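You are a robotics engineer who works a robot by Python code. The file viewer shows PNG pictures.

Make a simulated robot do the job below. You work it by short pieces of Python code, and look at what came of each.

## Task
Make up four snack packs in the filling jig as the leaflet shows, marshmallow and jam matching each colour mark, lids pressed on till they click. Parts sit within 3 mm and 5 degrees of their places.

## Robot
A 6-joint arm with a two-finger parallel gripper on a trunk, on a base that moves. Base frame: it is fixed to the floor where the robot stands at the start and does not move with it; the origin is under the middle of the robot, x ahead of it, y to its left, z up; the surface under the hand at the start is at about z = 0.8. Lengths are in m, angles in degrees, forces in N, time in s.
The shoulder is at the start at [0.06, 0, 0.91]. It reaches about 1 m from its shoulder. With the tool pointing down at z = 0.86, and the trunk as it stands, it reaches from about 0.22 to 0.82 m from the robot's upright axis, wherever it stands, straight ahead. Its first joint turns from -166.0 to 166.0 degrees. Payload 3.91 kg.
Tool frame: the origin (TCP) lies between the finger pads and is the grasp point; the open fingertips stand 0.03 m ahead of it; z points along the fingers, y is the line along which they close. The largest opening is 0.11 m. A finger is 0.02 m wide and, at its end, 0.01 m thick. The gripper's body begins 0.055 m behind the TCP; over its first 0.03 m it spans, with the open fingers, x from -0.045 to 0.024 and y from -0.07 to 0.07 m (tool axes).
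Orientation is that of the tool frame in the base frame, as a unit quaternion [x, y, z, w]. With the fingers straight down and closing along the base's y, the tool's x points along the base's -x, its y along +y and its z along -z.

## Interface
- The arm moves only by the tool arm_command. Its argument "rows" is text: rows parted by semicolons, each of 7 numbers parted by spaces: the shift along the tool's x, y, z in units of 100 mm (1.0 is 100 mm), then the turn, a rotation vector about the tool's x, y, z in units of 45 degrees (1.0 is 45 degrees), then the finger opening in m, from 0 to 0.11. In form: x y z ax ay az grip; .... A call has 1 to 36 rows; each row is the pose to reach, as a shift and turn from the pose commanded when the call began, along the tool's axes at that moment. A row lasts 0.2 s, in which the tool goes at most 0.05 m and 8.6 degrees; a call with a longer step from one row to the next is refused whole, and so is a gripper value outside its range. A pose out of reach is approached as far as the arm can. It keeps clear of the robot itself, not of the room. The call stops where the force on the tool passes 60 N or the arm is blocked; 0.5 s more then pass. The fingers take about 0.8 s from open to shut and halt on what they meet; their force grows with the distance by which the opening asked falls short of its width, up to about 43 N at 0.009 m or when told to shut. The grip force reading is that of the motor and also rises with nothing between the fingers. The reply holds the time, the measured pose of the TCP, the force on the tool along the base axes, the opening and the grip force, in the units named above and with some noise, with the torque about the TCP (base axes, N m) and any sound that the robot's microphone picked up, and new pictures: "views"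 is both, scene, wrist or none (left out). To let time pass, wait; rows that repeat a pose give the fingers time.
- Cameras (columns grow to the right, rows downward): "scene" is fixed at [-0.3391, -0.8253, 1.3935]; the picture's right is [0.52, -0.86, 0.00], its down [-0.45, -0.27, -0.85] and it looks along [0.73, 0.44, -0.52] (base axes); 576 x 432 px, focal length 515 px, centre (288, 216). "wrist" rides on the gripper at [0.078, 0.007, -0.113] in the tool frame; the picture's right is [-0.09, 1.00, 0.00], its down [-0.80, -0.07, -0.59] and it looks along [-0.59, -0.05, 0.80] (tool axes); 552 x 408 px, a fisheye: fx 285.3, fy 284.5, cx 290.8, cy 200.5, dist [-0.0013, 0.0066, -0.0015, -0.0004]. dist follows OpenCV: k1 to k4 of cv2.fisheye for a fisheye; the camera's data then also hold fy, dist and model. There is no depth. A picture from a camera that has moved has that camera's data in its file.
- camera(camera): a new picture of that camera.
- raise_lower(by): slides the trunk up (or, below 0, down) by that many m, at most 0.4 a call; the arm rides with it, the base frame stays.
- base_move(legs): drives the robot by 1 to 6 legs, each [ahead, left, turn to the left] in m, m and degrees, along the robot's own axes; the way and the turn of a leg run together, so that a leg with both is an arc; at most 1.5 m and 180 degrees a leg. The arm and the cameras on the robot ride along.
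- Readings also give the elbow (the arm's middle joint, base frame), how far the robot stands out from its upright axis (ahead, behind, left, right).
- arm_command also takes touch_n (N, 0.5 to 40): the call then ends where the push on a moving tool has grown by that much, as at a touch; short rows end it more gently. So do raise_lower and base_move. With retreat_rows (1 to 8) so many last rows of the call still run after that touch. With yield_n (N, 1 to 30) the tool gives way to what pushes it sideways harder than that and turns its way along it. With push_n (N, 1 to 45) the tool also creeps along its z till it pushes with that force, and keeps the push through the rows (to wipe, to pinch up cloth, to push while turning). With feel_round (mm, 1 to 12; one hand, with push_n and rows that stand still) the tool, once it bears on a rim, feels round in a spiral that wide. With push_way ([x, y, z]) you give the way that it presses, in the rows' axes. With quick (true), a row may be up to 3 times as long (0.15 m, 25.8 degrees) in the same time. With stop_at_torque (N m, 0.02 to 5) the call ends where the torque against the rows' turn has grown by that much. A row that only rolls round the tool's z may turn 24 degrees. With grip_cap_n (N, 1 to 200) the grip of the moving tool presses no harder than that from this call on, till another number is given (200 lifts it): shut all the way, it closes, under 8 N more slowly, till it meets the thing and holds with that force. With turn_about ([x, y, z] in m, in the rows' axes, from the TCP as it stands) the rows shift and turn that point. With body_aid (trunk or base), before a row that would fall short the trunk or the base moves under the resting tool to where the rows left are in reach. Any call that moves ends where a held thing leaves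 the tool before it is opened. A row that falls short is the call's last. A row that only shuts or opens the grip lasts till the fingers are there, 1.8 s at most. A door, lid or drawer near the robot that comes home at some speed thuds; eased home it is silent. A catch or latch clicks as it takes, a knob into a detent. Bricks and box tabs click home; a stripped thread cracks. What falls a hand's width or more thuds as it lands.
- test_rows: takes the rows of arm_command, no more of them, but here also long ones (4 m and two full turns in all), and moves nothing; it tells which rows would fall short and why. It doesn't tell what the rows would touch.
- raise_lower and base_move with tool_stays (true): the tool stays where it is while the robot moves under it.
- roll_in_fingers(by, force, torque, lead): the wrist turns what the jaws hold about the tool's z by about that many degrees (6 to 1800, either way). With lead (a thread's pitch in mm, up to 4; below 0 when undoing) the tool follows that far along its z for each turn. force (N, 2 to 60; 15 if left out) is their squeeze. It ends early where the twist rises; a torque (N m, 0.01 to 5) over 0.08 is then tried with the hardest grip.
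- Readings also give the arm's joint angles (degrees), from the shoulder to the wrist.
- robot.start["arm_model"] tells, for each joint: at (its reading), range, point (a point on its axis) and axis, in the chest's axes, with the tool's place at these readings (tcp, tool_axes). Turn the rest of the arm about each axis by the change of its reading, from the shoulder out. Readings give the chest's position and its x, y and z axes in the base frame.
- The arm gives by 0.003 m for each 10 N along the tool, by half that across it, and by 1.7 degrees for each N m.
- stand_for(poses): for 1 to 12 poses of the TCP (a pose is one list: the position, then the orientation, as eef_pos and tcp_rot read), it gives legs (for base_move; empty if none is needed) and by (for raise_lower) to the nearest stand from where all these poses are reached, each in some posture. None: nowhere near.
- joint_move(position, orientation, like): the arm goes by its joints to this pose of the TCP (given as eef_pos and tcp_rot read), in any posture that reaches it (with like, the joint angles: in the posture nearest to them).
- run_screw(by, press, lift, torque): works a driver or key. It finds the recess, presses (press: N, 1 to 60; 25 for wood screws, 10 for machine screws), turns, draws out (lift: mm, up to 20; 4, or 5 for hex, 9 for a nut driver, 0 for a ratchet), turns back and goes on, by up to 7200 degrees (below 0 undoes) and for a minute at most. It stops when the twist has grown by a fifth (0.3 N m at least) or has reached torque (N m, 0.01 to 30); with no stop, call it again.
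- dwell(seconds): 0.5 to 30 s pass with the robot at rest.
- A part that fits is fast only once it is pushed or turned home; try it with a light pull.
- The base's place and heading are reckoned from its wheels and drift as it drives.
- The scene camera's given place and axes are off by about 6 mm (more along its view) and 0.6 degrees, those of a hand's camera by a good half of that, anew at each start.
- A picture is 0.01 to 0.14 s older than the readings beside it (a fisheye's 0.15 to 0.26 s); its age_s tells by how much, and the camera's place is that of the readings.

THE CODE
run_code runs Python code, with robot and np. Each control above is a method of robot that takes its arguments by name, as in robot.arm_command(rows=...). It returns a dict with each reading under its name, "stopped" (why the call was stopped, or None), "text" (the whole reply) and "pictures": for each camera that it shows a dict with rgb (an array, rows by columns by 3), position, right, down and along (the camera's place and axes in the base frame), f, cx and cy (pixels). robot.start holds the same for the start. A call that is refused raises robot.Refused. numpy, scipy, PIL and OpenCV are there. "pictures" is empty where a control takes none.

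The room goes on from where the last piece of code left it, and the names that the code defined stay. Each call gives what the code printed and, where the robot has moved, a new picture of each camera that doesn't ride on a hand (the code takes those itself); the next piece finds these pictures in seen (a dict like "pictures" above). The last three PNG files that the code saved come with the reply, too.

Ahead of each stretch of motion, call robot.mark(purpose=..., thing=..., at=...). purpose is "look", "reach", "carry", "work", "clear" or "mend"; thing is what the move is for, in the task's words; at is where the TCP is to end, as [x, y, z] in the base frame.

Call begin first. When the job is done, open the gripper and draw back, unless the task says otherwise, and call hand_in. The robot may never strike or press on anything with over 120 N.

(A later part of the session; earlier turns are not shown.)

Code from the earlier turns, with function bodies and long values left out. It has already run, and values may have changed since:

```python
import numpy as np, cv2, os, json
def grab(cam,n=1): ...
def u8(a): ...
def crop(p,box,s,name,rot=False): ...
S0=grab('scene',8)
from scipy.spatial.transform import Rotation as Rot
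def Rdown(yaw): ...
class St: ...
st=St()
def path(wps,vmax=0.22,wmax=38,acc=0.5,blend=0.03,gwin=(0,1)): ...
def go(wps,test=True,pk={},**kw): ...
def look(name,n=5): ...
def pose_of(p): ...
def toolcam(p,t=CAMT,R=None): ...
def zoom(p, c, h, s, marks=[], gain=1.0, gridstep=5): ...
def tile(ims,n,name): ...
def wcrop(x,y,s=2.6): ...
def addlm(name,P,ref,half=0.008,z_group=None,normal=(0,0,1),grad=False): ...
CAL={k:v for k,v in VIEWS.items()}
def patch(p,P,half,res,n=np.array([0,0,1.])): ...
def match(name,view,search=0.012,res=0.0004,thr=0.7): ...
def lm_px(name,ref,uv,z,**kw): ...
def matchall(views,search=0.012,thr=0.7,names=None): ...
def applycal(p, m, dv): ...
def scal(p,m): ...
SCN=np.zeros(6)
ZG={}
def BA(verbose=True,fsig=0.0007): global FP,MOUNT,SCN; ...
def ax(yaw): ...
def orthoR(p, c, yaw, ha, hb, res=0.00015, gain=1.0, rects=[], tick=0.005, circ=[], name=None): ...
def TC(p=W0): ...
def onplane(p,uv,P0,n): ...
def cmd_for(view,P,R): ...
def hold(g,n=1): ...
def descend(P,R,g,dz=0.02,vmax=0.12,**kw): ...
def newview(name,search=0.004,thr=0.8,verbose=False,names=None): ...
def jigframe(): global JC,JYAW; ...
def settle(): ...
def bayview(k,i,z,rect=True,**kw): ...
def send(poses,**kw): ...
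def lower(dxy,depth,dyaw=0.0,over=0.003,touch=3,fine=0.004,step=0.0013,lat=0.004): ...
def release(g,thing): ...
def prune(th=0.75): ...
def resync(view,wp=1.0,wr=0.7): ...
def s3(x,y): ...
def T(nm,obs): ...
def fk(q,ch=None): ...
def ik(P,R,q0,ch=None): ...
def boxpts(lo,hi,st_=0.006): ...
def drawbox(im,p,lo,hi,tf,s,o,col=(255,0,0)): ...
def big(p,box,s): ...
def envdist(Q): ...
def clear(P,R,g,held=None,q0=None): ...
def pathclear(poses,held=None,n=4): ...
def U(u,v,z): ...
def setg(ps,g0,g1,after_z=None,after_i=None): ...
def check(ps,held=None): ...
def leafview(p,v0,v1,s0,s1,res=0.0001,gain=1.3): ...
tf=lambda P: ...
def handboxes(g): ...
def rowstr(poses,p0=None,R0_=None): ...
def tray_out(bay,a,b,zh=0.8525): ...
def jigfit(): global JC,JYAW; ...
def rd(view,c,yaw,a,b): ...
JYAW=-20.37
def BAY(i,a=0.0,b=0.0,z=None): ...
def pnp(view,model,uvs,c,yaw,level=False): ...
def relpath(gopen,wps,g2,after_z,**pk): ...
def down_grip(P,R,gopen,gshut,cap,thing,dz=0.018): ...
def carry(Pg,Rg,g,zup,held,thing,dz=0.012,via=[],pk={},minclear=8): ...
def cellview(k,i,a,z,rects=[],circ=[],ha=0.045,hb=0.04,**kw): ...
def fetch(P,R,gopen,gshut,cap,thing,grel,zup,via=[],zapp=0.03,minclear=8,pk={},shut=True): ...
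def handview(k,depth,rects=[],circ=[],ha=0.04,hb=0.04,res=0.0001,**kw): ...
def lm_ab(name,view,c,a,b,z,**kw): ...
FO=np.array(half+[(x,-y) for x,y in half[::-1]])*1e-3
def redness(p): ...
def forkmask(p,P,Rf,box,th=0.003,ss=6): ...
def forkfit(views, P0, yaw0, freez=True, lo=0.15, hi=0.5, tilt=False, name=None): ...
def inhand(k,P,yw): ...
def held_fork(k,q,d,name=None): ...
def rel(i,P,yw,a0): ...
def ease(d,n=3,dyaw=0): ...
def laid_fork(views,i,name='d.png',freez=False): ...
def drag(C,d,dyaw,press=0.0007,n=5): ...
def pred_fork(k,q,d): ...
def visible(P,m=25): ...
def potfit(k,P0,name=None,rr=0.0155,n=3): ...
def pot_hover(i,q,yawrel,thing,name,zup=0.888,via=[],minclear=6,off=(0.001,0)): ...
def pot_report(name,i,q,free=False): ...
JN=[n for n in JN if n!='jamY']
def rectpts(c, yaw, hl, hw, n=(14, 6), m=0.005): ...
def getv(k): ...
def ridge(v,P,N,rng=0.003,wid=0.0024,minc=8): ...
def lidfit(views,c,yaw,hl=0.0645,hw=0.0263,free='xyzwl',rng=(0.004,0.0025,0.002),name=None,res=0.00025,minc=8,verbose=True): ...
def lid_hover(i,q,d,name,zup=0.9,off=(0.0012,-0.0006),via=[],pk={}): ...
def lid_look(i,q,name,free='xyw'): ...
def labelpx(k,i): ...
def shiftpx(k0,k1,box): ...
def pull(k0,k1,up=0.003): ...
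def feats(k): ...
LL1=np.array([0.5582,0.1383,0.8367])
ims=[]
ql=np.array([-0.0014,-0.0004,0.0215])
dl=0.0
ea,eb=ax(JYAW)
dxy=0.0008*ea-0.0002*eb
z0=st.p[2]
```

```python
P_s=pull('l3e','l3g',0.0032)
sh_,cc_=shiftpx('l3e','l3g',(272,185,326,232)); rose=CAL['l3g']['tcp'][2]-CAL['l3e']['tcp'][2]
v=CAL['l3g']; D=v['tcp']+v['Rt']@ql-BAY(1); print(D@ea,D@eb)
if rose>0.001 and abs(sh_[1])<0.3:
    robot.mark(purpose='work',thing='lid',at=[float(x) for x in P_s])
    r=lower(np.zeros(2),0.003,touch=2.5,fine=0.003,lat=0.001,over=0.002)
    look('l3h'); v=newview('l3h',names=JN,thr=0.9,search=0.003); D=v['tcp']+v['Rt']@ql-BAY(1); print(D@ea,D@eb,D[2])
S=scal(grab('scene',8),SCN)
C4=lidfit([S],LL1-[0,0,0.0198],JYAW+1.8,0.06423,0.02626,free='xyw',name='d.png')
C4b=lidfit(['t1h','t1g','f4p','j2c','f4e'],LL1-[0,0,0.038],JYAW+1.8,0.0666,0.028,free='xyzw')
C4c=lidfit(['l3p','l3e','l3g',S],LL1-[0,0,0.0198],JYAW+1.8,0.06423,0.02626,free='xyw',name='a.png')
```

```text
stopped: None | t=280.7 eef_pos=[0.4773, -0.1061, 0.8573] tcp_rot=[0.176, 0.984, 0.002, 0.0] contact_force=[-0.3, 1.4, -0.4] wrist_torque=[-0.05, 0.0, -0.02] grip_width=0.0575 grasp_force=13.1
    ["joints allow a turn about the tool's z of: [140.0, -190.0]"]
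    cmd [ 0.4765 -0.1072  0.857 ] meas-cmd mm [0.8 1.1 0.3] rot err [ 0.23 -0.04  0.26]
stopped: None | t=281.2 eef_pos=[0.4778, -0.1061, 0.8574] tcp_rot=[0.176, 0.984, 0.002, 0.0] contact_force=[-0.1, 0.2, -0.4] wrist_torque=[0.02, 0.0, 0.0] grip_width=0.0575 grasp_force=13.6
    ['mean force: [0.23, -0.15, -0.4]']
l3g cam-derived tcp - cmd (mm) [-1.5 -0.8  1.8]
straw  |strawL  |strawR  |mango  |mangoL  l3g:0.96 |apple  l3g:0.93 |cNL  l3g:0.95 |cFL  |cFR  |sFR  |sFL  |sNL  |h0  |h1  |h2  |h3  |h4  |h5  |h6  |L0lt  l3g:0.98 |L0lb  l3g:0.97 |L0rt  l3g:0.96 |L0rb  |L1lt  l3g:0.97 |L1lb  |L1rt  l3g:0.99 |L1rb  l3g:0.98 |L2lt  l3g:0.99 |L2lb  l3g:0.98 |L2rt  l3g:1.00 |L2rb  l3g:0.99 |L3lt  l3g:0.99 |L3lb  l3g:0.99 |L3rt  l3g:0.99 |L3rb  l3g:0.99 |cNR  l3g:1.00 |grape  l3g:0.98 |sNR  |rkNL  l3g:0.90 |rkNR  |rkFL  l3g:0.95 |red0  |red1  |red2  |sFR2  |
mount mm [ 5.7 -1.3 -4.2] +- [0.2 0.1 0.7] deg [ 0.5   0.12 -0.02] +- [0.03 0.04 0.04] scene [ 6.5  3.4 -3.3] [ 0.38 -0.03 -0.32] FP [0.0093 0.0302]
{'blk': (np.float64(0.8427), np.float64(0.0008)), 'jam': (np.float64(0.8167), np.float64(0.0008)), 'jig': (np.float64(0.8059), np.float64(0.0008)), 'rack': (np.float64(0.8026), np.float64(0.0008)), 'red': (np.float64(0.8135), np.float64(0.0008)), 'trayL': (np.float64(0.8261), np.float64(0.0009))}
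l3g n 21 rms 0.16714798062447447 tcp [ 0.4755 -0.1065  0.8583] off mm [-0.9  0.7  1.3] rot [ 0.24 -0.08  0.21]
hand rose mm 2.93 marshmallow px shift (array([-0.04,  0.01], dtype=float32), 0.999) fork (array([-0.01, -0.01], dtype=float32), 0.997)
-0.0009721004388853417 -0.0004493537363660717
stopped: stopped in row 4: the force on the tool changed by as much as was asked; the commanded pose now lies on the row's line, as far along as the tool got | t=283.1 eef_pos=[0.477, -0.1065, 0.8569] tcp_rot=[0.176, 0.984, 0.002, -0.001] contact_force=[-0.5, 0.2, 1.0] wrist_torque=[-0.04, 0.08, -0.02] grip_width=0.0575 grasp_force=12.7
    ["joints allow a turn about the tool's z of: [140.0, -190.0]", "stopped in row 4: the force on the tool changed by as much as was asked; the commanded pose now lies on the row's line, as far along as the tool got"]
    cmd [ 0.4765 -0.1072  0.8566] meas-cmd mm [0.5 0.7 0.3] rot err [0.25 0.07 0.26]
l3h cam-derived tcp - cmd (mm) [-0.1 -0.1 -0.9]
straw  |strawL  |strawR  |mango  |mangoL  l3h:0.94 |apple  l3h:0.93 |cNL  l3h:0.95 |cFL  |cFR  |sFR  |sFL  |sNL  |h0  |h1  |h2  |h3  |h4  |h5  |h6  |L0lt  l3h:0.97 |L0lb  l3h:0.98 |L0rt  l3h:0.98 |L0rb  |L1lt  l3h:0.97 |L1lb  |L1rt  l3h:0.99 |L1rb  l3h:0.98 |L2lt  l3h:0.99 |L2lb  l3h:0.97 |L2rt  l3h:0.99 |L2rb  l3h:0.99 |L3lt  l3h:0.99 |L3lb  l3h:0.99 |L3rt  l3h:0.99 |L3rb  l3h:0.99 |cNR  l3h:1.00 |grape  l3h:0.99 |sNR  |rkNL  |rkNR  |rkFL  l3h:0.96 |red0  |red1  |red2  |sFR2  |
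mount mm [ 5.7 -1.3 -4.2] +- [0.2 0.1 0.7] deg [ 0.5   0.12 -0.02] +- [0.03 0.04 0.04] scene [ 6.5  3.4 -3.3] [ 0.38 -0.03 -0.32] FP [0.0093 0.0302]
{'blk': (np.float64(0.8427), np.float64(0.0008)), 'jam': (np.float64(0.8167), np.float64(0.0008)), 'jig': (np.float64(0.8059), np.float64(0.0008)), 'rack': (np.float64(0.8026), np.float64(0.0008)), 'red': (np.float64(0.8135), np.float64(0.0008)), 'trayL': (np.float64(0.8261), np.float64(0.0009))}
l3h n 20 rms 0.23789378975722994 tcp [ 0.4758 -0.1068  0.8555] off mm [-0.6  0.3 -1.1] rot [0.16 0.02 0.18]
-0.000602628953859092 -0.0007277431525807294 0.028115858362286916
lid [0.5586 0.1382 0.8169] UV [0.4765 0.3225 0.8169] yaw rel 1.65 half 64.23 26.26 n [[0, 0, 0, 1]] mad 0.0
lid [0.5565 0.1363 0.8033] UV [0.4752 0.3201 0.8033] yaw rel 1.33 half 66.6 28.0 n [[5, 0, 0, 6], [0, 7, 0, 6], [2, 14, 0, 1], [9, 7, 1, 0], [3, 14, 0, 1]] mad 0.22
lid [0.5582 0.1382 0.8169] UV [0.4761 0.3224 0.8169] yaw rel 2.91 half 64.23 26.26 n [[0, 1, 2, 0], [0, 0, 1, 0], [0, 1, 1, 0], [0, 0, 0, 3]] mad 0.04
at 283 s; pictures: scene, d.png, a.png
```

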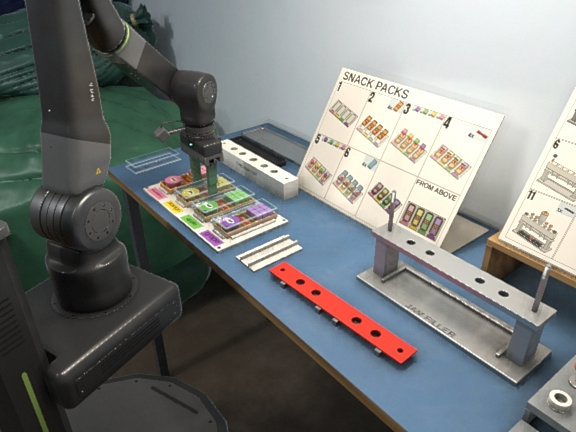

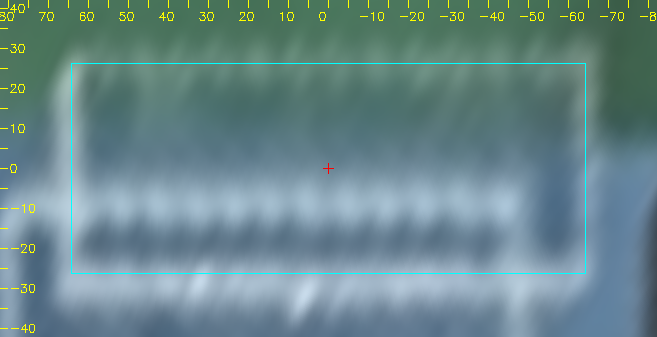

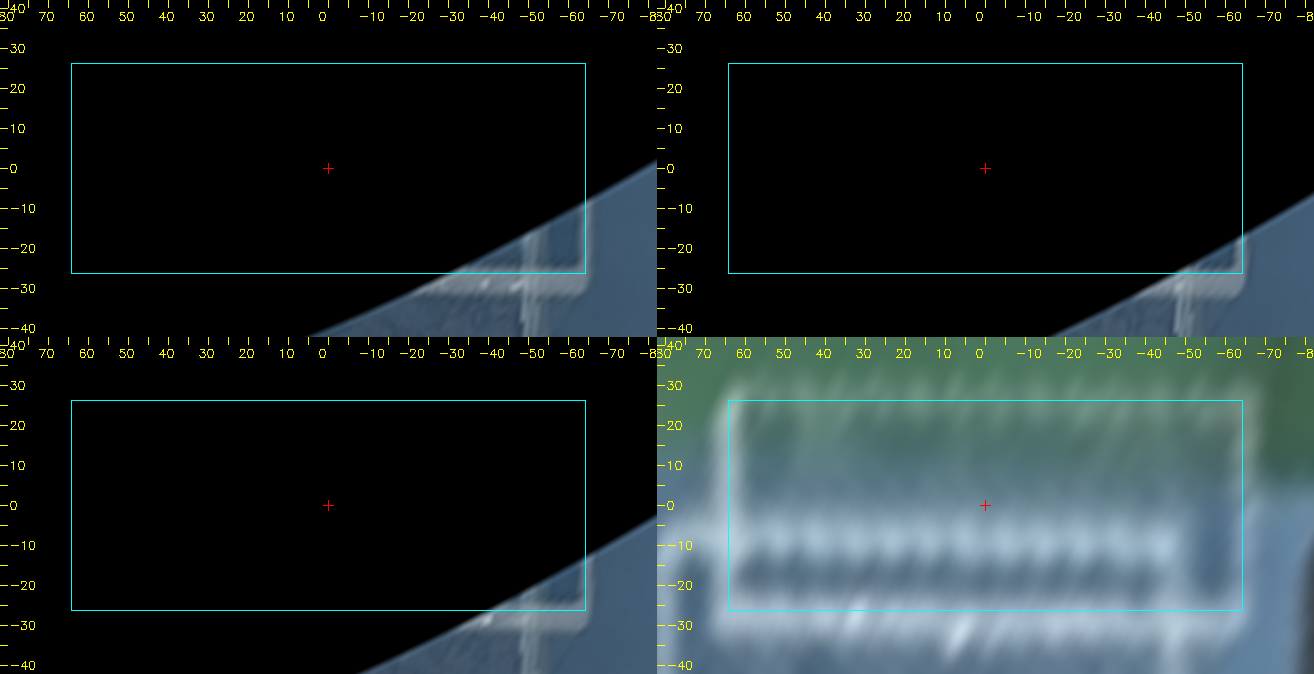

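```python
st.p=st.p-[0,0,0.0018]; st.off=st.off+[0,0,0.0018]
LL2=np.array([0.5582,0.1383,0.8169])
Pg=LL2+[0.0003,-0.001,0.0203]; Rg=Rdown(JYAW+1.7)
r=fetch(Pg,Rg,0.072,0.03,16,'lid',0.069,0.893,zapp=0.04,minclear=8)
look('l4c'); v=newview('l4c',names=JN,thr=0.9,search=0.003)
crop(v,(0,0,552,408),2,'w.png',True)
L=lidfit(['l4c'],LL2,JYAW+1.8,0.06423,0.02626,free='xyw',rng=(0.002,0.0015)); ql,dl=inhand('l4c',L[0],L[1])
ims=[]
for k,z in (('l2c',0.8168),('l4c',0.8169)):
    v=CAL[k]; hy=np.degrees(np.arctan2(-v['Rt'][1,0],-v['Rt'][0,0])); c=v['tcp']+v['Rt']@np.array([0.06,0,v['tcp'][2]-z])
    ims.append(orthoR(v,c,hy,0.014,0.036,res=0.0001,gain=1.5,rects=[(-0.0042,0.02,-0.02626,0.02626)]))
tile(ims,1,'d.png')
```

```text
14 rows
clearance mm: [(116, ('bump', 'block'), 13), (133, ('body', 'block'), 13), (133, ('f+', 'block'), 0), (133, ('f+u', 'block'), 0), (133, ('f-', 'block'), 0), (133, ('f-u', 'block'), 0)]
stopped: None | t=288.6 eef_pos=[0.559, 0.139, 0.8368] tcp_rot=[0.163, 0.987, 0.0, -0.001] contact_force=[-0.4, -0.2, 1.1] wrist_torque=[0.01, -0.06, 0.0] grip_width=0.0575 grasp_force=12.9
    ['mean force: [0.06, 0.05, -0.15]', "joints allow a turn about the tool's z of: [110.0, -220.0]"]
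    cmd [0.5585 0.1373 0.8372] meas-cmd mm [ 0.5  1.7 -0.4] rot err [ 0.02  0.11 -0.01]
l4c cam-derived tcp - cmd (mm) [-0.4  0.1  1.5]
straw  l4c:0.96 |strawL  l4c:0.95 |strawR  l4c:0.99 |mango  |mangoL  |apple  |cNL  l4c:0.98 |cFL  |cFR  |sFR  |sFL  |sNL  |h0  |h1  |h2  |h3  |h4  |h5  |h6  |L0lt  l4c:0.98 |L0lb  l4c:0.98 |L0rt  l4c:0.98 |L0rb  l4c:0.99 |L1lt  l4c:0.97 |L1lb  |L1rt  |L1rb  |L2lt  |L2lb  |L2rt  |L2rb  |L3lt  |L3lb  |L3rt  |L3rb  |cNR  |grape  |sNR  |rkNL  |rkNR  |rkFL  |red0  |red1  |red2  |sFR2  |
mount mm [ 5.7 -1.3 -4.2] +- [0.2 0.1 0.7] deg [ 0.49  0.12 -0.02] +- [0.03 0.04 0.04] scene [ 6.6  3.5 -3.4] [ 0.38 -0.03 -0.32] FP [0.0093 0.0302]
{'blk': (np.float64(0.8427), np.float64(0.0008)), 'jam': (np.float64(0.8167), np.float64(0.0008)), 'jig': (np.float64(0.8059), np.float64(0.0008)), 'rack': (np.float64(0.8027), np.float64(0.0008)), 'red': (np.float64(0.8136), np.float64(0.0008)), 'trayL': (np.float64(0.8261), np.float64(0.0009))}
l4c n 9 rms 0.1432683980377156 tcp [0.5583 0.1382 0.838 ] off mm [-0.2  0.9  0.8] rot [ 0.02 -0.03  0.1 ]
lid [0.5589 0.1373 0.8169] UV [0.4771 0.3219 0.8169] yaw rel 1.93 half 64.23 26.26 n [[12, 11, 0, 6]] mad 0.41
in hand mm [-0.9 -0.6 21.1] yaw 0.1
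at 289 s; pictures: scene, w.png, d.png
```

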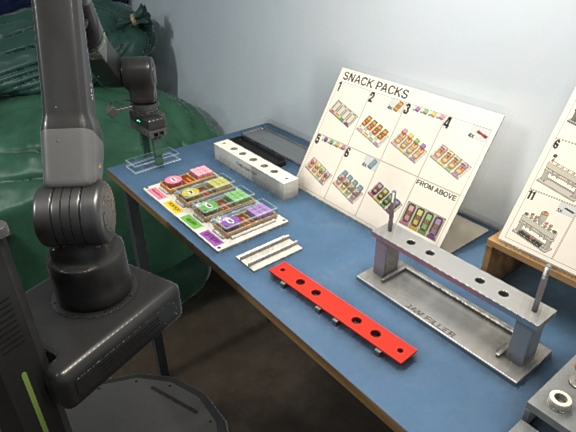

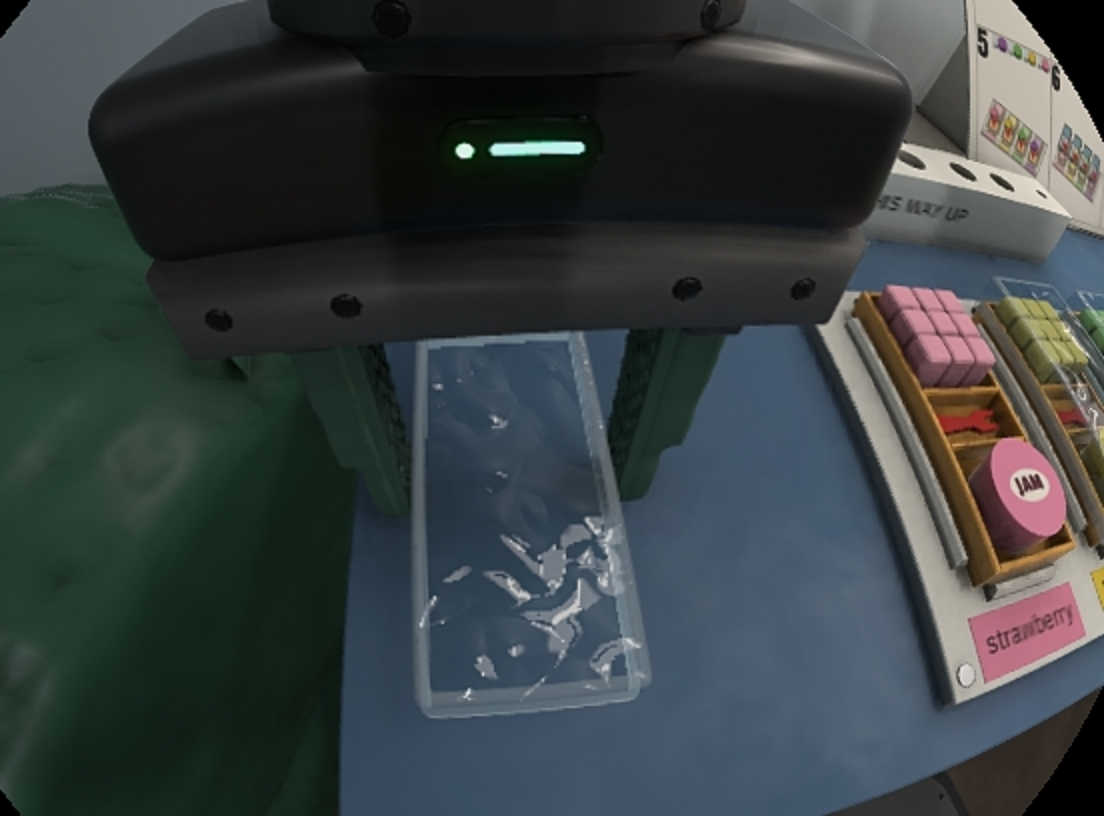

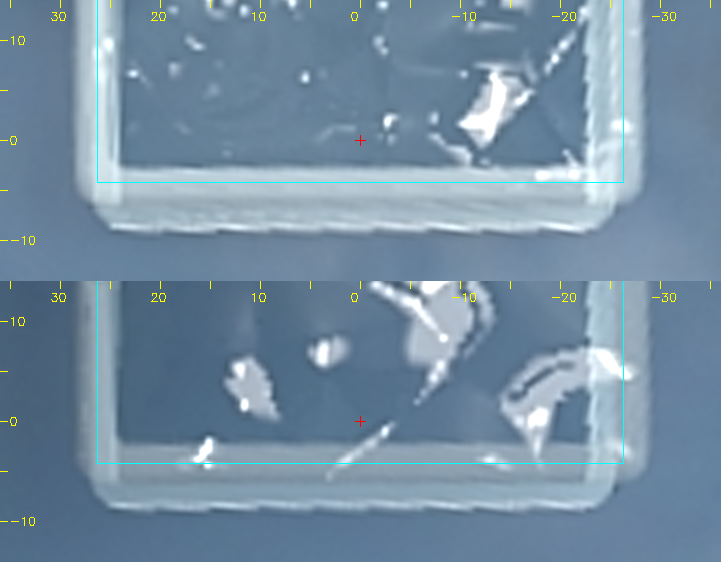

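```python
ql=np.array([-0.0009,-0.0004,0.0208]); dl=0.05
L=lid_hover(0,ql,dl,'l4p',off=(-0.0004,0.0007))
```

```text
11 rows
clearance mm: [(73, ('held', 'block'), 8), (118, ('bump', 'block'), 0), (131, ('f+', 'block'), 9), (132, ('f+u', 'block'), 10), (132, ('f-', 'block'), 8), (132, ('f-u', 'block'), 10)]
stopped: None | t=291.2 eef_pos=[0.5067, -0.0301, 0.8636] tcp_rot=[0.176, 0.984, 0.002, -0.001] contact_force=[0.3, -0.3, -0.2] wrist_torque=[-0.02, 0.04, 0.02] grip_width=0.0576 grasp_force=12.7
    ["joints allow a turn about the tool's z of: [130.0, -210.0]"]
    cmd [ 0.506  -0.0308  0.8623] meas-cmd mm [0.7 0.7 1.3] rot err [0.25 0.07 0.21]
stopped: None | t=291.7 eef_pos=[0.5067, -0.03, 0.8638] tcp_rot=[0.176, 0.984, 0.003, -0.001] contact_force=[-0.2, -0.1, 0.2] wrist_torque=[0.0, -0.02, 0.0] grip_width=0.0576 grasp_force=12.4
    ['mean force: [0.07, -0.05, -0.03]']
l4p cam-derived tcp - cmd (mm) [-1.1  0.4  0.9]
straw  |strawL  |strawR  l4p:0.98 |mango  l4p:0.95 |mangoL  l4p:0.99 |apple  l4p:0.96 |cNL  |cFL  |cFR  |sFR  |sFL  |sNL  |h0  |h1  |h2  |h3  |h4  |h5  |h6  |L0lt  l4p:0.96 |L0lb  |L0rt  l4p:0.99 |L0rb  |L1lt  l4p:0.98 |L1lb  l4p:0.99 |L1rt  l4p:0.99 |L1rb  l4p:0.99 |L2lt  l4p:0.99 |L2lb  l4p:0.98 |L2rt  l4p:0.99 |L2rb  l4p:0.99 |L3lt  l4p:0.98 |L3lb  l4p:0.99 |L3rt  |L3rb  |cNR  |grape  l4p:0.97 |sNR  |rkNL  |rkNR  |rkFL  l4p:0.91 |red0  |red1  |red2  |sFR2  |
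mount mm [ 5.7 -1.3 -4.2] +- [0.2 0.1 0.7] deg [ 0.49  0.12 -0.02] +- [0.03 0.04 0.04] scene [ 6.6  3.4 -3.4] [ 0.38 -0.03 -0.31] FP [0.0093 0.0302]
{'blk': (np.float64(0.8427), np.float64(0.0008)), 'jam': (np.float64(0.8167), np.float64(0.0008)), 'jig': (np.float64(0.8059), np.float64(0.0008)), 'rack': (np.float64(0.8026), np.float64(0.0008)), 'red': (np.float64(0.8135), np.float64(0.0008)), 'trayL': (np.float64(0.8261), np.float64(0.0009))}
l4p n 18 rms 0.09320753044438537 tcp [ 0.5058 -0.0304  0.8631] off mm [-0.2  0.4  0.8] rot [0.15 0.02 0.23]
lid [ 0.5067 -0.0311  0.8423] UV [0.4863 0.1457 0.8423] yaw rel 0.35 half 64.23 26.26 n [[13, 5, 0, 3]] mad 0.08
in hand mm [-1.1 -0.4 20.8] yaw 0.2
lid rel bay a 0.5 b -0.5 band z 36.5 yaw 0.35 | predicted a 0.3 b -0.5
at 292 s; pictures: scene, d.png
```

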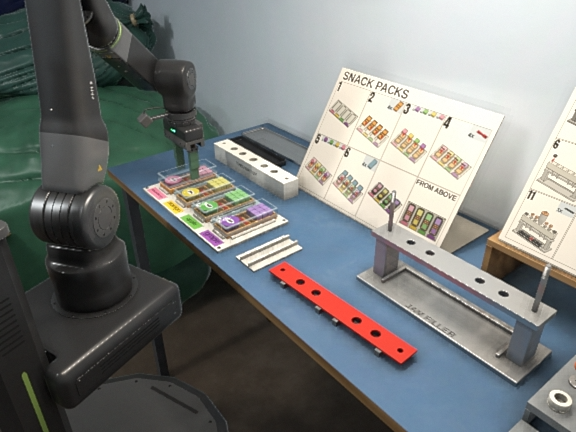

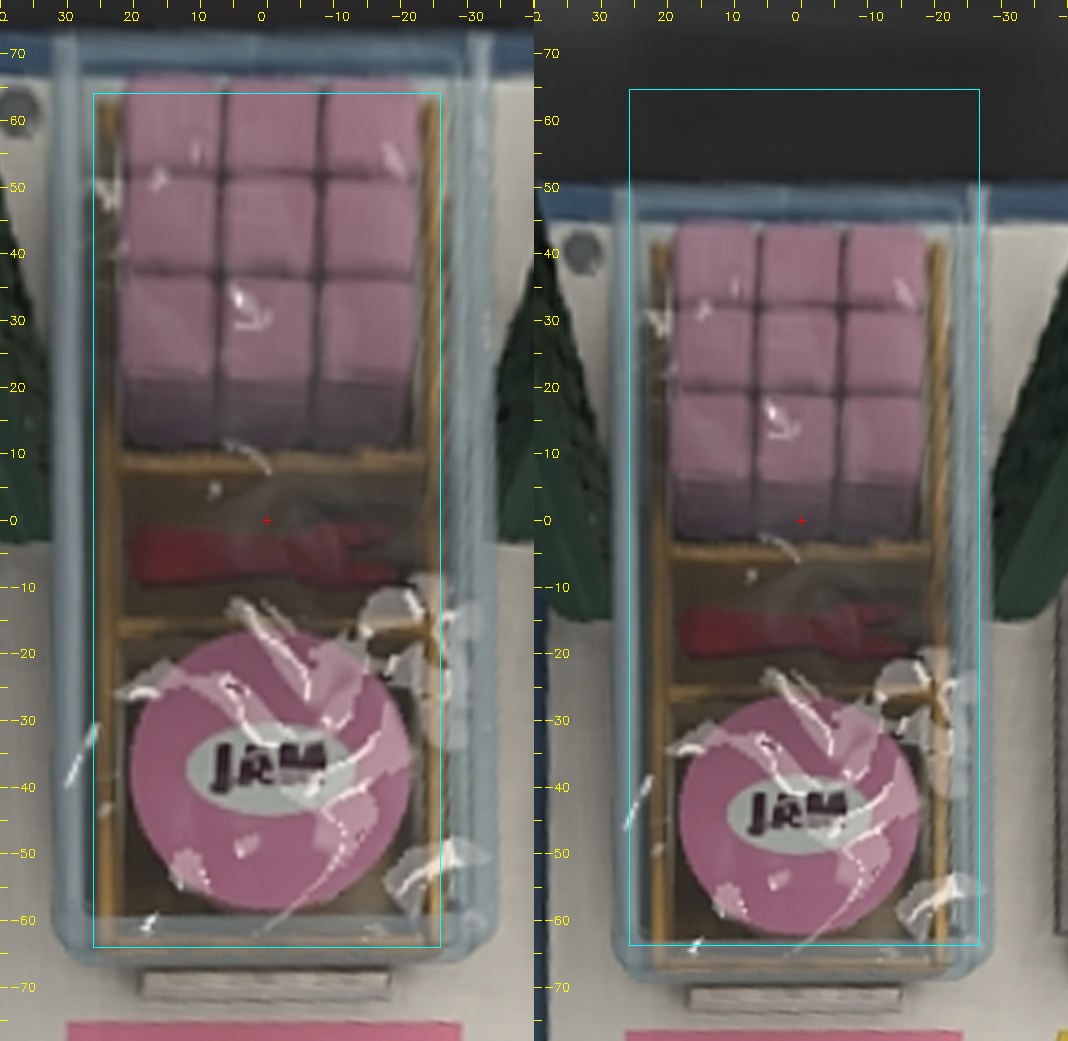

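```python
ea,eb=ax(JYAW); dxy=-0.0009*ea+0.0001*eb
robot.mark(purpose='work',thing='lid',at=[float(x) for x in st.p+dxy-[0,0,0.0078]])
z0=st.p[2]; r=lower(dxy,0.0085,dyaw=-0.2,touch=8,fine=0.006,lat=0.0025,over=0.005)
print('sank',(z0-st.p[2])*1e3)
L=lid_look(0,ql,'l4e')
```

```text
stopped: stopped in row 10: the force on the tool changed by as much as was asked; the commanded pose now lies on the row's line, as far along as the tool got | t=294.3 eef_pos=[0.5065, -0.0298, 0.8544] tcp_rot=[0.179, 0.984, 0.001, 0.0] contact_force=[0.2, 0.1, 3.1] wrist_torque=[-0.08, -0.09, -0.02] grip_width=0.0576 grasp_force=13.0
    ["joints allow a turn about the tool's z of: [130.0, -210.0]", 'heard: snap', "stopped in row 10: the force on the tool changed by as much as was asked; the commanded pose now lies on the row's line, as far along as the tool got"]
    cmd [ 0.5052 -0.0304  0.8531] meas-cmd mm [1.3 0.6 1.3] rot err [ 0.11 -0.02  0.08]
sank 9.199999999999985
l4e cam-derived tcp - cmd (mm) [0.5 1.  1.5]
straw  |strawL  |strawR  l4e:0.98 |mango  l4e:0.95 |mangoL  l4e:0.98 |apple  l4e:0.95 |cNL  |cFL  |cFR  |sFR  |sFL  |sNL  |h0  |h1  |h2  |h3  |h4  |h5  |h6  |L0lt  l4e:0.97 |L0lb  |L0rt  l4e:0.99 |L0rb  |L1lt  l4e:0.98 |L1lb  l4e:0.99 |L1rt  l4e:0.99 |L1rb  l4e:0.99 |L2lt  l4e:0.98 |L2lb  l4e:0.98 |L2rt  l4e:0.99 |L2rb  l4e:0.99 |L3lt  l4e:0.98 |L3lb  l4e:0.99 |L3rt  |L3rb  |cNR  |grape  |sNR  |rkNL  |rkNR  |rkFL  l4e:0.96 |red0  |red1  |red2  |sFR2  |
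mount mm [ 5.7 -1.3 -4.2] +- [0.2 0.1 0.7] deg [ 0.49  0.12 -0.02] +- [0.03 0.04 0.04] scene [ 6.6  3.4 -3.4] [ 0.38 -0.03 -0.31] FP [0.0093 0.0302]
{'blk': (np.float64(0.8427), np.float64(0.0008)), 'jam': (np.float64(0.8167), np.float64(0.0008)), 'jig': (np.float64(0.8059), np.float64(0.0008)), 'rack': (np.float64(0.8026), np.float64(0.0008)), 'red': (np.float64(0.8135), np.float64(0.0008)), 'trayL': (np.float64(0.8261), np.float64(0.0009))}
l4e n 17 rms 0.07614276469570537 tcp [ 0.5054 -0.0297  0.8543] off mm [0.2 0.7 1.2] rot [ 0.02 -0.13  0.04]
lid [ 0.5056 -0.0298  0.8335] UV [0.4848 0.1466 0.8335] yaw rel -0.45 half 64.23 26.26 n [[13, 8, 0, 6]] mad 0.25
in hand mm [-0.2 -0.  20.8] yaw -0.2
lid rel bay a -1.0 b 0.4 band z 27.6 yaw -0.45 | predicted a -0.3 b -0.0
at 294 s; pictures: scene, d.png
```

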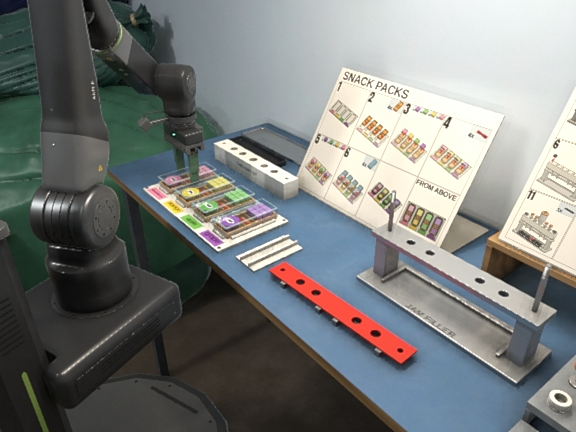

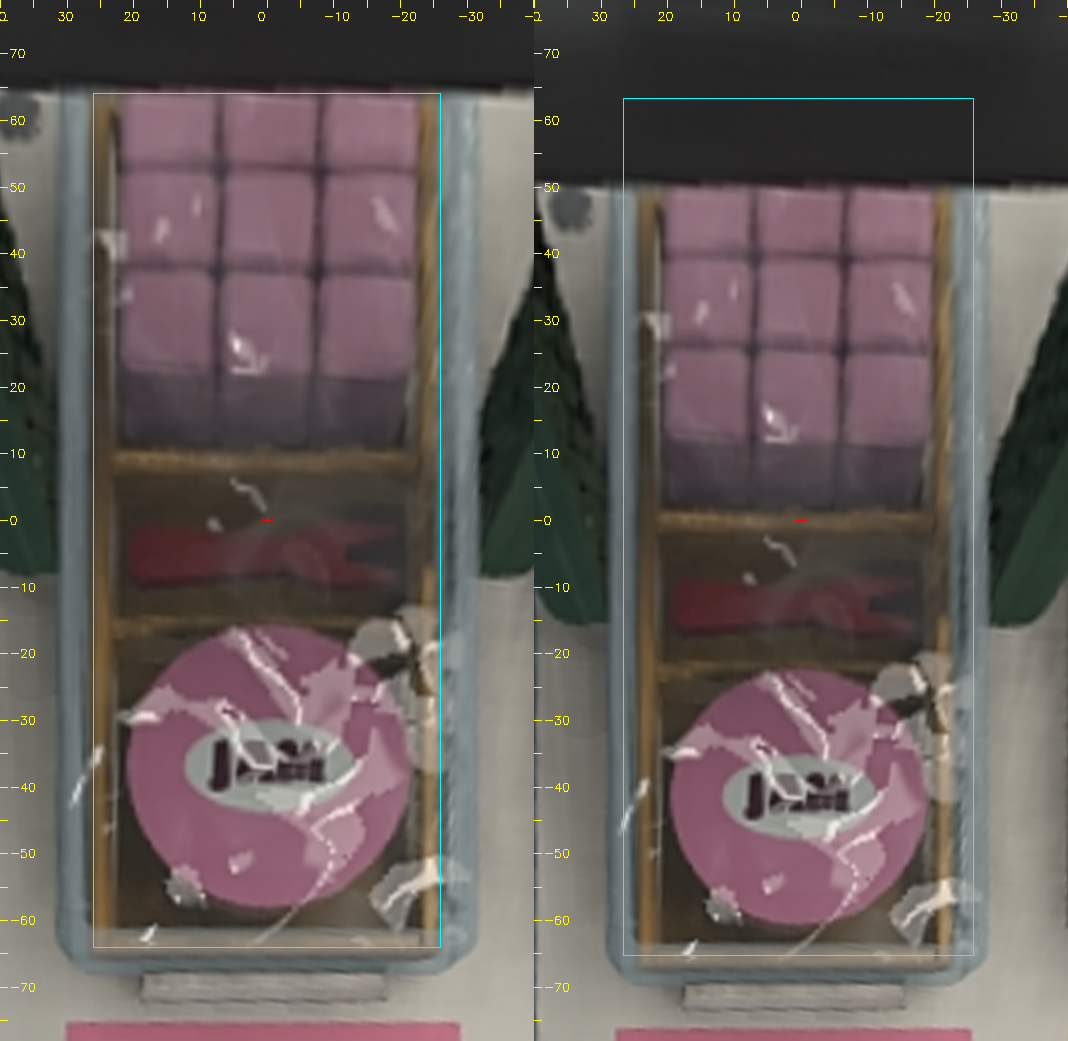

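```python
P_s=pull('l4e','l4g',0.0035)
sh_,cc_=shiftpx('l4e','l4g',(272,185,326,232)); rose=CAL['l4g']['tcp'][2]-CAL['l4e']['tcp'][2]
v=CAL['l4g']; D=v['tcp']+v['Rt']@ql-BAY(0); print(D@ea,D@eb)
if rose>0.001 and abs(sh_[1])<0.3:
    robot.mark(purpose='work',thing='lid',at=[float(x) for x in P_s])
    dxy=-np.clip(D@ea,-0.001,0.001)*0.6*ea-np.clip(D@eb,-0.001,0.001)*0.6*eb
    r=lower(dxy,0.003,touch=2.5,fine=0.003,lat=0.001,over=0.002)
    look('l4h'); v=newview('l4h',names=JN,thr=0.9,search=0.003); D=v['tcp']+v['Rt']@ql-BAY(0); print(D@ea,D@eb,D[2])
crop(v,(0,0,552,408),2,'w.png',True)
```

```text
stopped: None | t=295.1 eef_pos=[0.5063, -0.0298, 0.8575] tcp_rot=[0.178, 0.984, 0.002, 0.0] contact_force=[0.0, 0.0, -0.6] wrist_torque=[0.03, 0.01, 0.01] grip_width=0.0576 grasp_force=12.9
    ["joints allow a turn about the tool's z of: [130.0, -210.0]"]
    cmd [ 0.5052 -0.0304  0.8566] meas-cmd mm [1.1 0.6 0.9] rot err [ 0.23 -0.04  0.19]
stopped: None | t=295.6 eef_pos=[0.5063, -0.0298, 0.8575] tcp_rot=[0.179, 0.984, 0.001, 0.0] contact_force=[0.4, -0.3, -0.7] wrist_torque=[0.02, -0.01, 0.02] grip_width=0.0576 grasp_force=12.7
    ['mean force: [-0.01, -0.34, -0.44]']
l4g cam-derived tcp - cmd (mm) [-0.4  0.7  0.9]
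straw  |strawL  |strawR  l4g:0.98 |mango  l4g:0.95 |mangoL  l4g:0.99 |apple  l4g:0.96 |cNL  |cFL  l4g:0.93 |cFR  |sFR  |sFL  |sNL  |h0  |h1  |h2  |h3  |h4  |h5  |h6  |L0lt  l4g:0.97 |L0lb  |L0rt  l4g:0.98 |L0rb  l4g:0.98 |L1lt  l4g:0.98 |L1lb  l4g:0.99 |L1rt  l4g:0.99 |L1rb  l4g:0.98 |L2lt  l4g:0.98 |L2lb  l4g:0.98 |L2rt  l4g:1.00 |L2rb  l4g:0.99 |L3lt  l4g:0.98 |L3lb  l4g:0.99 |L3rt  |L3rb  |cNR  |grape  |sNR  |rkNL  |rkNR  |rkFL  l4g:0.97 |red0  |red1  |red2  |sFR2  |
mount mm [ 5.7 -1.3 -4.2] +- [0.2 0.1 0.7] deg [ 0.49  0.12 -0.02] +- [0.03 0.04 0.04] scene [ 6.6  3.4 -3.3] [ 0.38 -0.03 -0.31] FP [0.0093 0.0302]
{'blk': (np.float64(0.8427), np.float64(0.0008)), 'jam': (np.float64(0.8167), np.float64(0.0008)), 'jig': (np.float64(0.8059), np.float64(0.0008)), 'rack': (np.float64(0.8026), np.float64(0.0008)), 'red': (np.float64(0.8135), np.float64(0.0008)), 'trayL': (np.float64(0.8261), np.float64(0.0009))}
l4g n 19 rms 0.14626257729706943 tcp [ 0.5049 -0.0298  0.8571] off mm [-0.3  0.6  0.5] rot [0.08 0.05 0.07]
hand rose mm 2.82 marshmallow px shift (array([-0.02, -0.04], dtype=float32), 0.999) fork (array([ 0.01, -0.  ], dtype=float32), 0.997)
-0.000787363641092258 -0.00027481636111497434
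stopped: stopped in row 4: the force on the tool changed by as much as was asked; the commanded pose now lies on the row's line, as far along as the tool got | t=297.1 eef_pos=[0.5063, -0.0296, 0.8548] tcp_rot=[0.179, 0.984, 0.001, 0.001] contact_force=[-0.7, -0.3, 1.5] wrist_torque=[-0.04, -0.1, -0.04] grip_width=0.0576 grasp_force=12.3
    ["joints allow a turn about the tool's z of: [130.0, -210.0]", "stopped in row 4: the force on the tool changed by as much as was asked; the commanded pose now lies on the row's line, as far along as the tool got"]
    cmd [ 0.5057 -0.0304  0.8539] meas-cmd mm [0.6 0.8 0.9] rot err [ 0.09 -0.13  0.08]
l4h cam-derived tcp - cmd (mm) [-1.7  0.6 -0.2]
straw  |strawL  |strawR  l4h:0.98 |mango  l4h:0.95 |mangoL  l4h:0.99 |apple  l4h:0.96 |cNL  |cFL  |cFR  |sFR  |sFL  |sNL  |h0  |h1  |h2  |h3  |h4  |h5  |h6  |L0lt  l4h:0.97 |L0lb  |L0rt  l4h:0.99 |L0rb  |L1lt  l4h:0.98 |L1lb  l4h:0.99 |L1rt  l4h:0.99 |L1rb  l4h:0.99 |L2lt  l4h:0.98 |L2lb  l4h:0.98 |L2rt  l4h:0.99 |L2rb  l4h:0.99 |L3lt  l4h:0.98 |L3lb  l4h:0.99 |L3rt  |L3rb  |cNR  |grape  |sNR  |rkNL  |rkNR  |rkFL  l4h:0.95 |red0  |red1  |red2  |sFR2  |
mount mm [ 5.7 -1.3 -4.2] +- [0.2 0.1 0.7] deg [ 0.49  0.12 -0.03] +- [0.03 0.04 0.04] scene [ 6.6  3.3 -3.4] [ 0.38 -0.03 -0.31] FP [0.0093 0.0302]
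{'blk': (np.float64(0.8427), np.float64(0.0008)), 'jam': (np.float64(0.8167), np.float64(0.0008)), 'jig': (np.float64(0.8059), np.float64(0.0008)), 'rack': (np.float64(0.8026), np.float64(0.0008)), 'red': (np.float64(0.8135), np.float64(0.0008)), 'trayL': (np.float64(0.8261), np.float64(0.0009))}
l4h n 17 rms 0.06674378846683808 tcp [ 0.5053 -0.0295  0.854 ] off mm [-0.4  0.9  0.2] rot [-0.07 -0.05 -0.01]
-0.0004705470344528264 0.00012588741344784818 0.02736645539784688
at 297 s; pictures: scene, w.png
```

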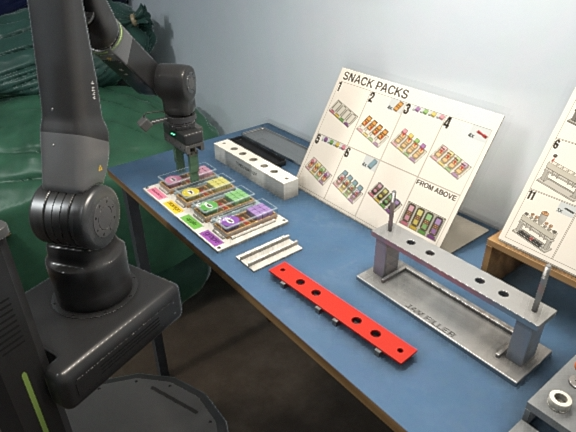

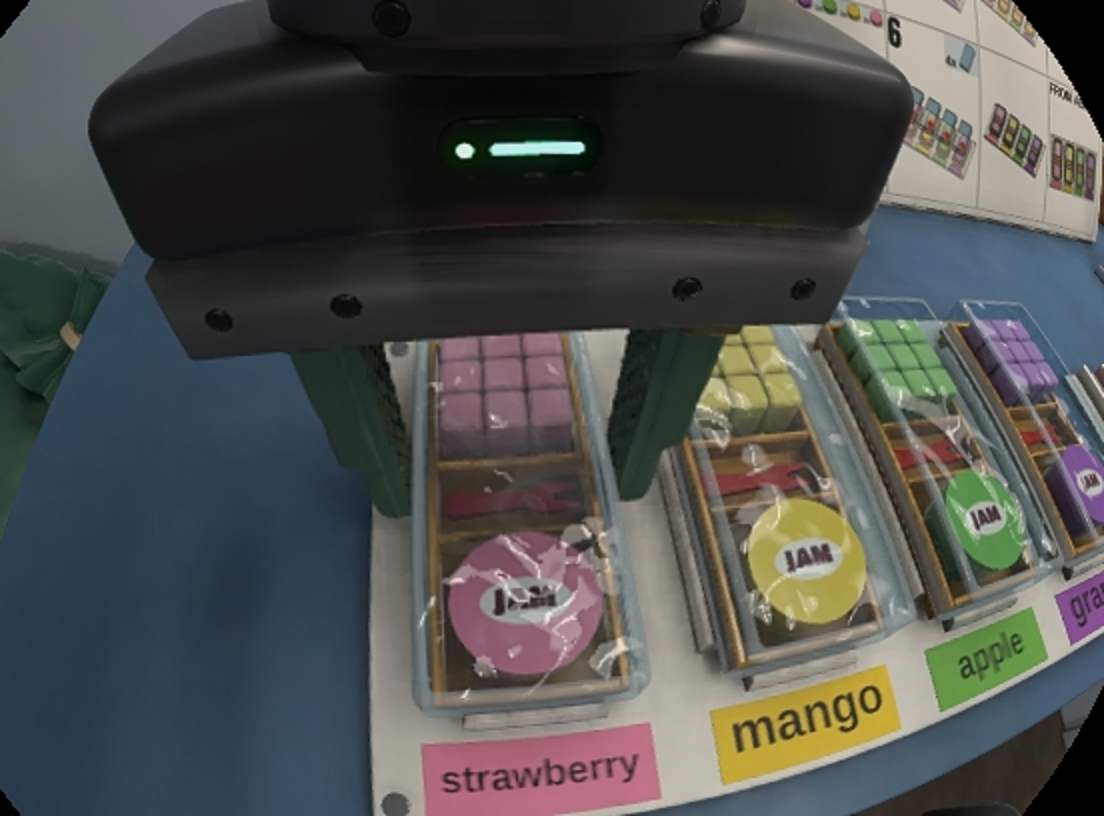

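```python
Pe=BAY(1,-0.01,0,0.99)
wps=[(np.r_[st.p[:2],0.915],st.R,0.069),(Pe,Rdown(JYAW),0.08)]
ps=hold(0.069)+setg(path(wps,vmax=0.2,wmax=40,acc=0.25,blend=0.028),0.069,0.085,after_z=0.9); print(len(ps),check(ps))
robot.mark(purpose='clear',thing='snack packs',at=[float(x) for x in Pe])
r=send(ps); settle()
look('end',8); v=newview('end',names=JN,thr=0.85,search=0.004)
crop(v,(0,0,552,408),2,'w.png',True)
ims=[orthoR(v,BAY(i,0,0,ZG['jig']+0.022),JYAW,0.078,0.038,res=0.0002,gain=1.15,rects=[(0.0362-0.021,0.0362+0.021,-0.021,0.021)],circ=[(-0.039,0,0.0198)]) for i in range(4)]
tile(ims,4,'d.png')
ims=[]
for i in range(4):
    im=orthoR(v,BAY(i,0,0,ZG['jig']+0.007),JYAW,0.03,0.038,res=0.0002,gain=1.3)
    Q=Rot.from_euler('z',-90,degrees=True).apply(np.c_[FO,np.zeros(len(FO))])+[-0.0028,0,0]
    cv2.polylines(im,[np.round(np.c_[(0.038-Q[:,1])/0.0002,(0.03-Q[:,0])/0.0002]).astype(np.int32)],True,(0,255,255),1); ims.append(im)
tile(ims,4,'a.png')
```

```text
clearance mm: [(116, ('bump', 'block'), 0), (132, ('f+', 'block'), 0), (132, ('f+u', 'block'), 0), (132, ('f-', 'block'), 0), (132, ('f-u', 'block'), 0), (134, ('body', 'block'), 0)]
10 116
stopped: None | t=299.9 eef_pos=[0.4683, -0.1023, 0.9906] tcp_rot=[0.179, 0.984, 0.001, 0.001] contact_force=[0.4, 0.1, -0.1] wrist_torque=[0.02, -0.01, 0.03] grip_width=0.0846 grasp_force=0.1
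    ["joints allow a turn about the tool's z of: [140.0, -190.0]"]
    cmd [ 0.4685 -0.1037  0.99  ] meas-cmd mm [-0.2  1.4  0.6] rot err [ 0.09 -0.13 -0.17]
stopped: None | t=300.4 eef_pos=[0.4684, -0.1021, 0.9902] tcp_rot=[0.179, 0.984, 0.0, -0.001] contact_force=[-0.1, 0.3, 0.3] wrist_torque=[0.01, 0.0, 0.01] grip_width=0.0846 grasp_force=0.0
    ['mean force: [0.06, -0.02, 0.1]']
end cam-derived tcp - cmd (mm) [-0.8  0.7 -0.2]
straw  end:0.94 |strawL  |strawR  end:0.99 |mango  end:0.96 |mangoL  end:0.98 |apple  end:0.94 |cNL  end:0.96 |cFL  end:0.97 |cFR  end:0.94 |sFR  |sFL  |sNL  |h0  |h1  |h2  |h3  |h4  |h5  |h6  end:0.86 |L0lt  end:0.96 |L0lb  end:0.98 |L0rt  end:0.99 |L0rb  end:0.99 |L1lt  end:0.98 |L1lb  end:0.99 |L1rt  end:0.99 |L1rb  end:0.99 |L2lt  end:0.99 |L2lb  end:0.97 |L2rt  end:0.99 |L2rb  end:0.99 |L3lt  end:0.98 |L3lb  end:0.99 |L3rt  end:0.99 |L3rb  end:0.98 |cNR  end:0.99 |grape  end:0.97 |sNR  |rkNL  end:0.94 |rkNR  end:0.99 |rkFL  end:0.96 |red0  end:0.98 |red1  end:0.89 |red2  end:0.92 |sFR2  |
mount mm [ 5.7 -1.3 -4.2] +- [0.2 0.1 0.7] deg [ 0.49  0.12 -0.03] +- [0.03 0.04 0.04] scene [ 6.7  3.4 -3.4] [ 0.38 -0.03 -0.31] FP [0.0093 0.0302]
{'blk': (np.float64(0.8427), np.float64(0.0008)), 'jam': (np.float64(0.8167), np.float64(0.0008)), 'jig': (np.float64(0.8059), np.float64(0.0008)), 'rack': (np.float64(0.8026), np.float64(0.0008)), 'red': (np.float64(0.8135), np.float64(0.0008)), 'trayL': (np.float64(0.8261), np.float64(0.0009))}
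end n 33 rms 0.25983993443482983 tcp [ 0.4675 -0.1033  0.9902] off mm [-0.9  0.4  0.2] rot [-0.06 -0.01 -0.25]
at 300 s; pictures: scene, w.png, d.png, a.png
```

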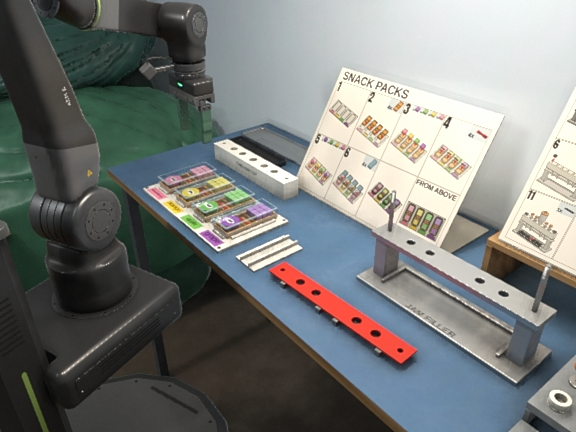

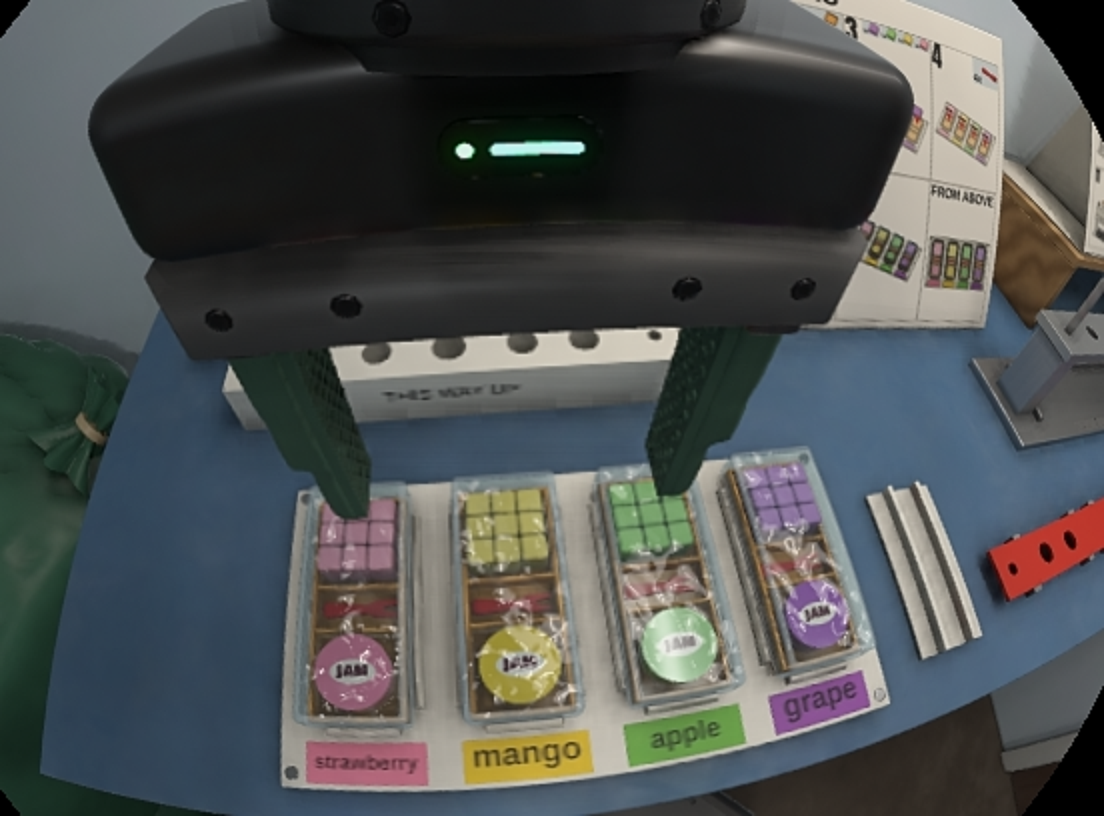

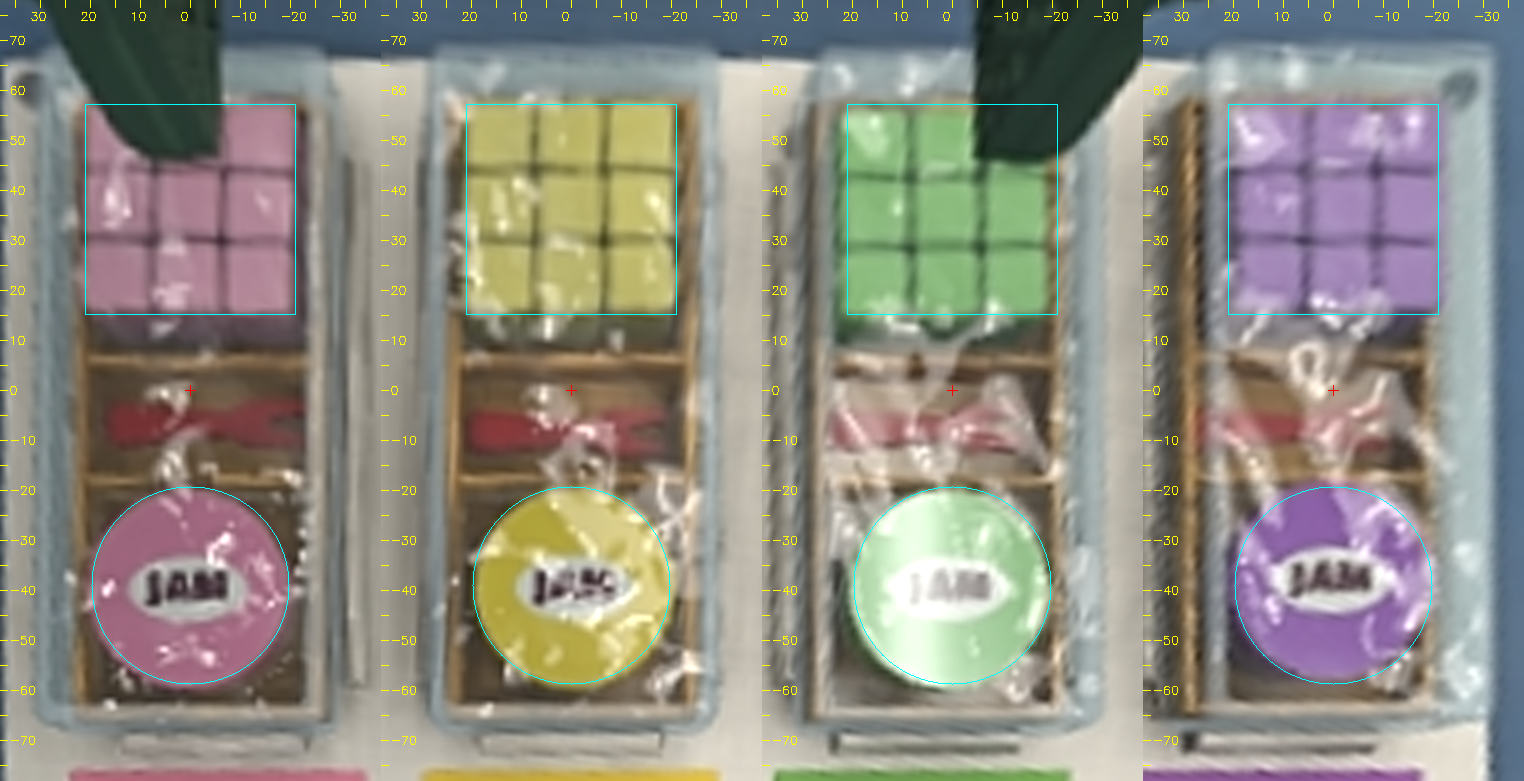

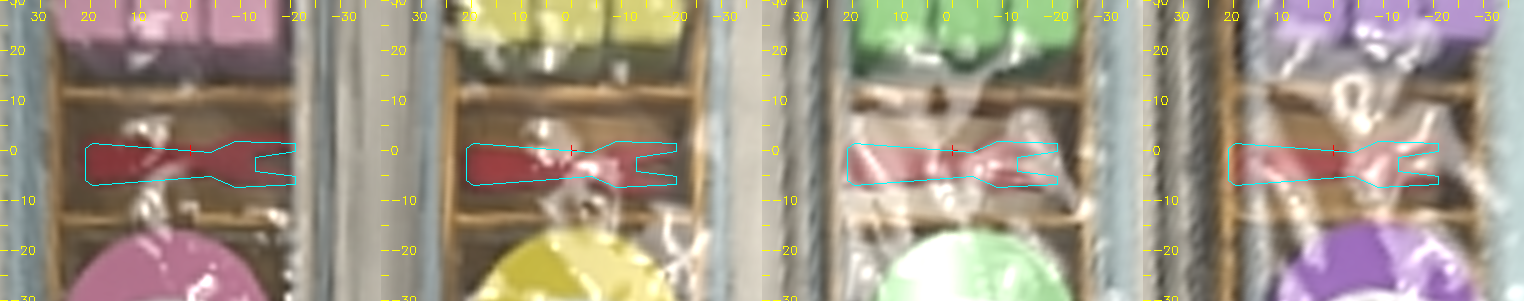

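```python
A=u8(S0['rgb']) if isinstance(S0,dict) else u8(S0); Bq=u8(grab('scene',6)['rgb'])
big_=lambda im:cv2.resize(im,None,fx=1.4,fy=1.4,interpolation=cv2.INTER_CUBIC)
Df=np.clip(np.abs(A.astype(float)-Bq.astype(float))*3,0,255).astype(np.uint8)
tile([big_(A),big_(Bq),big_(Df)],2,'d.png')
```

```text
at 300 s; pictures: d.png
```

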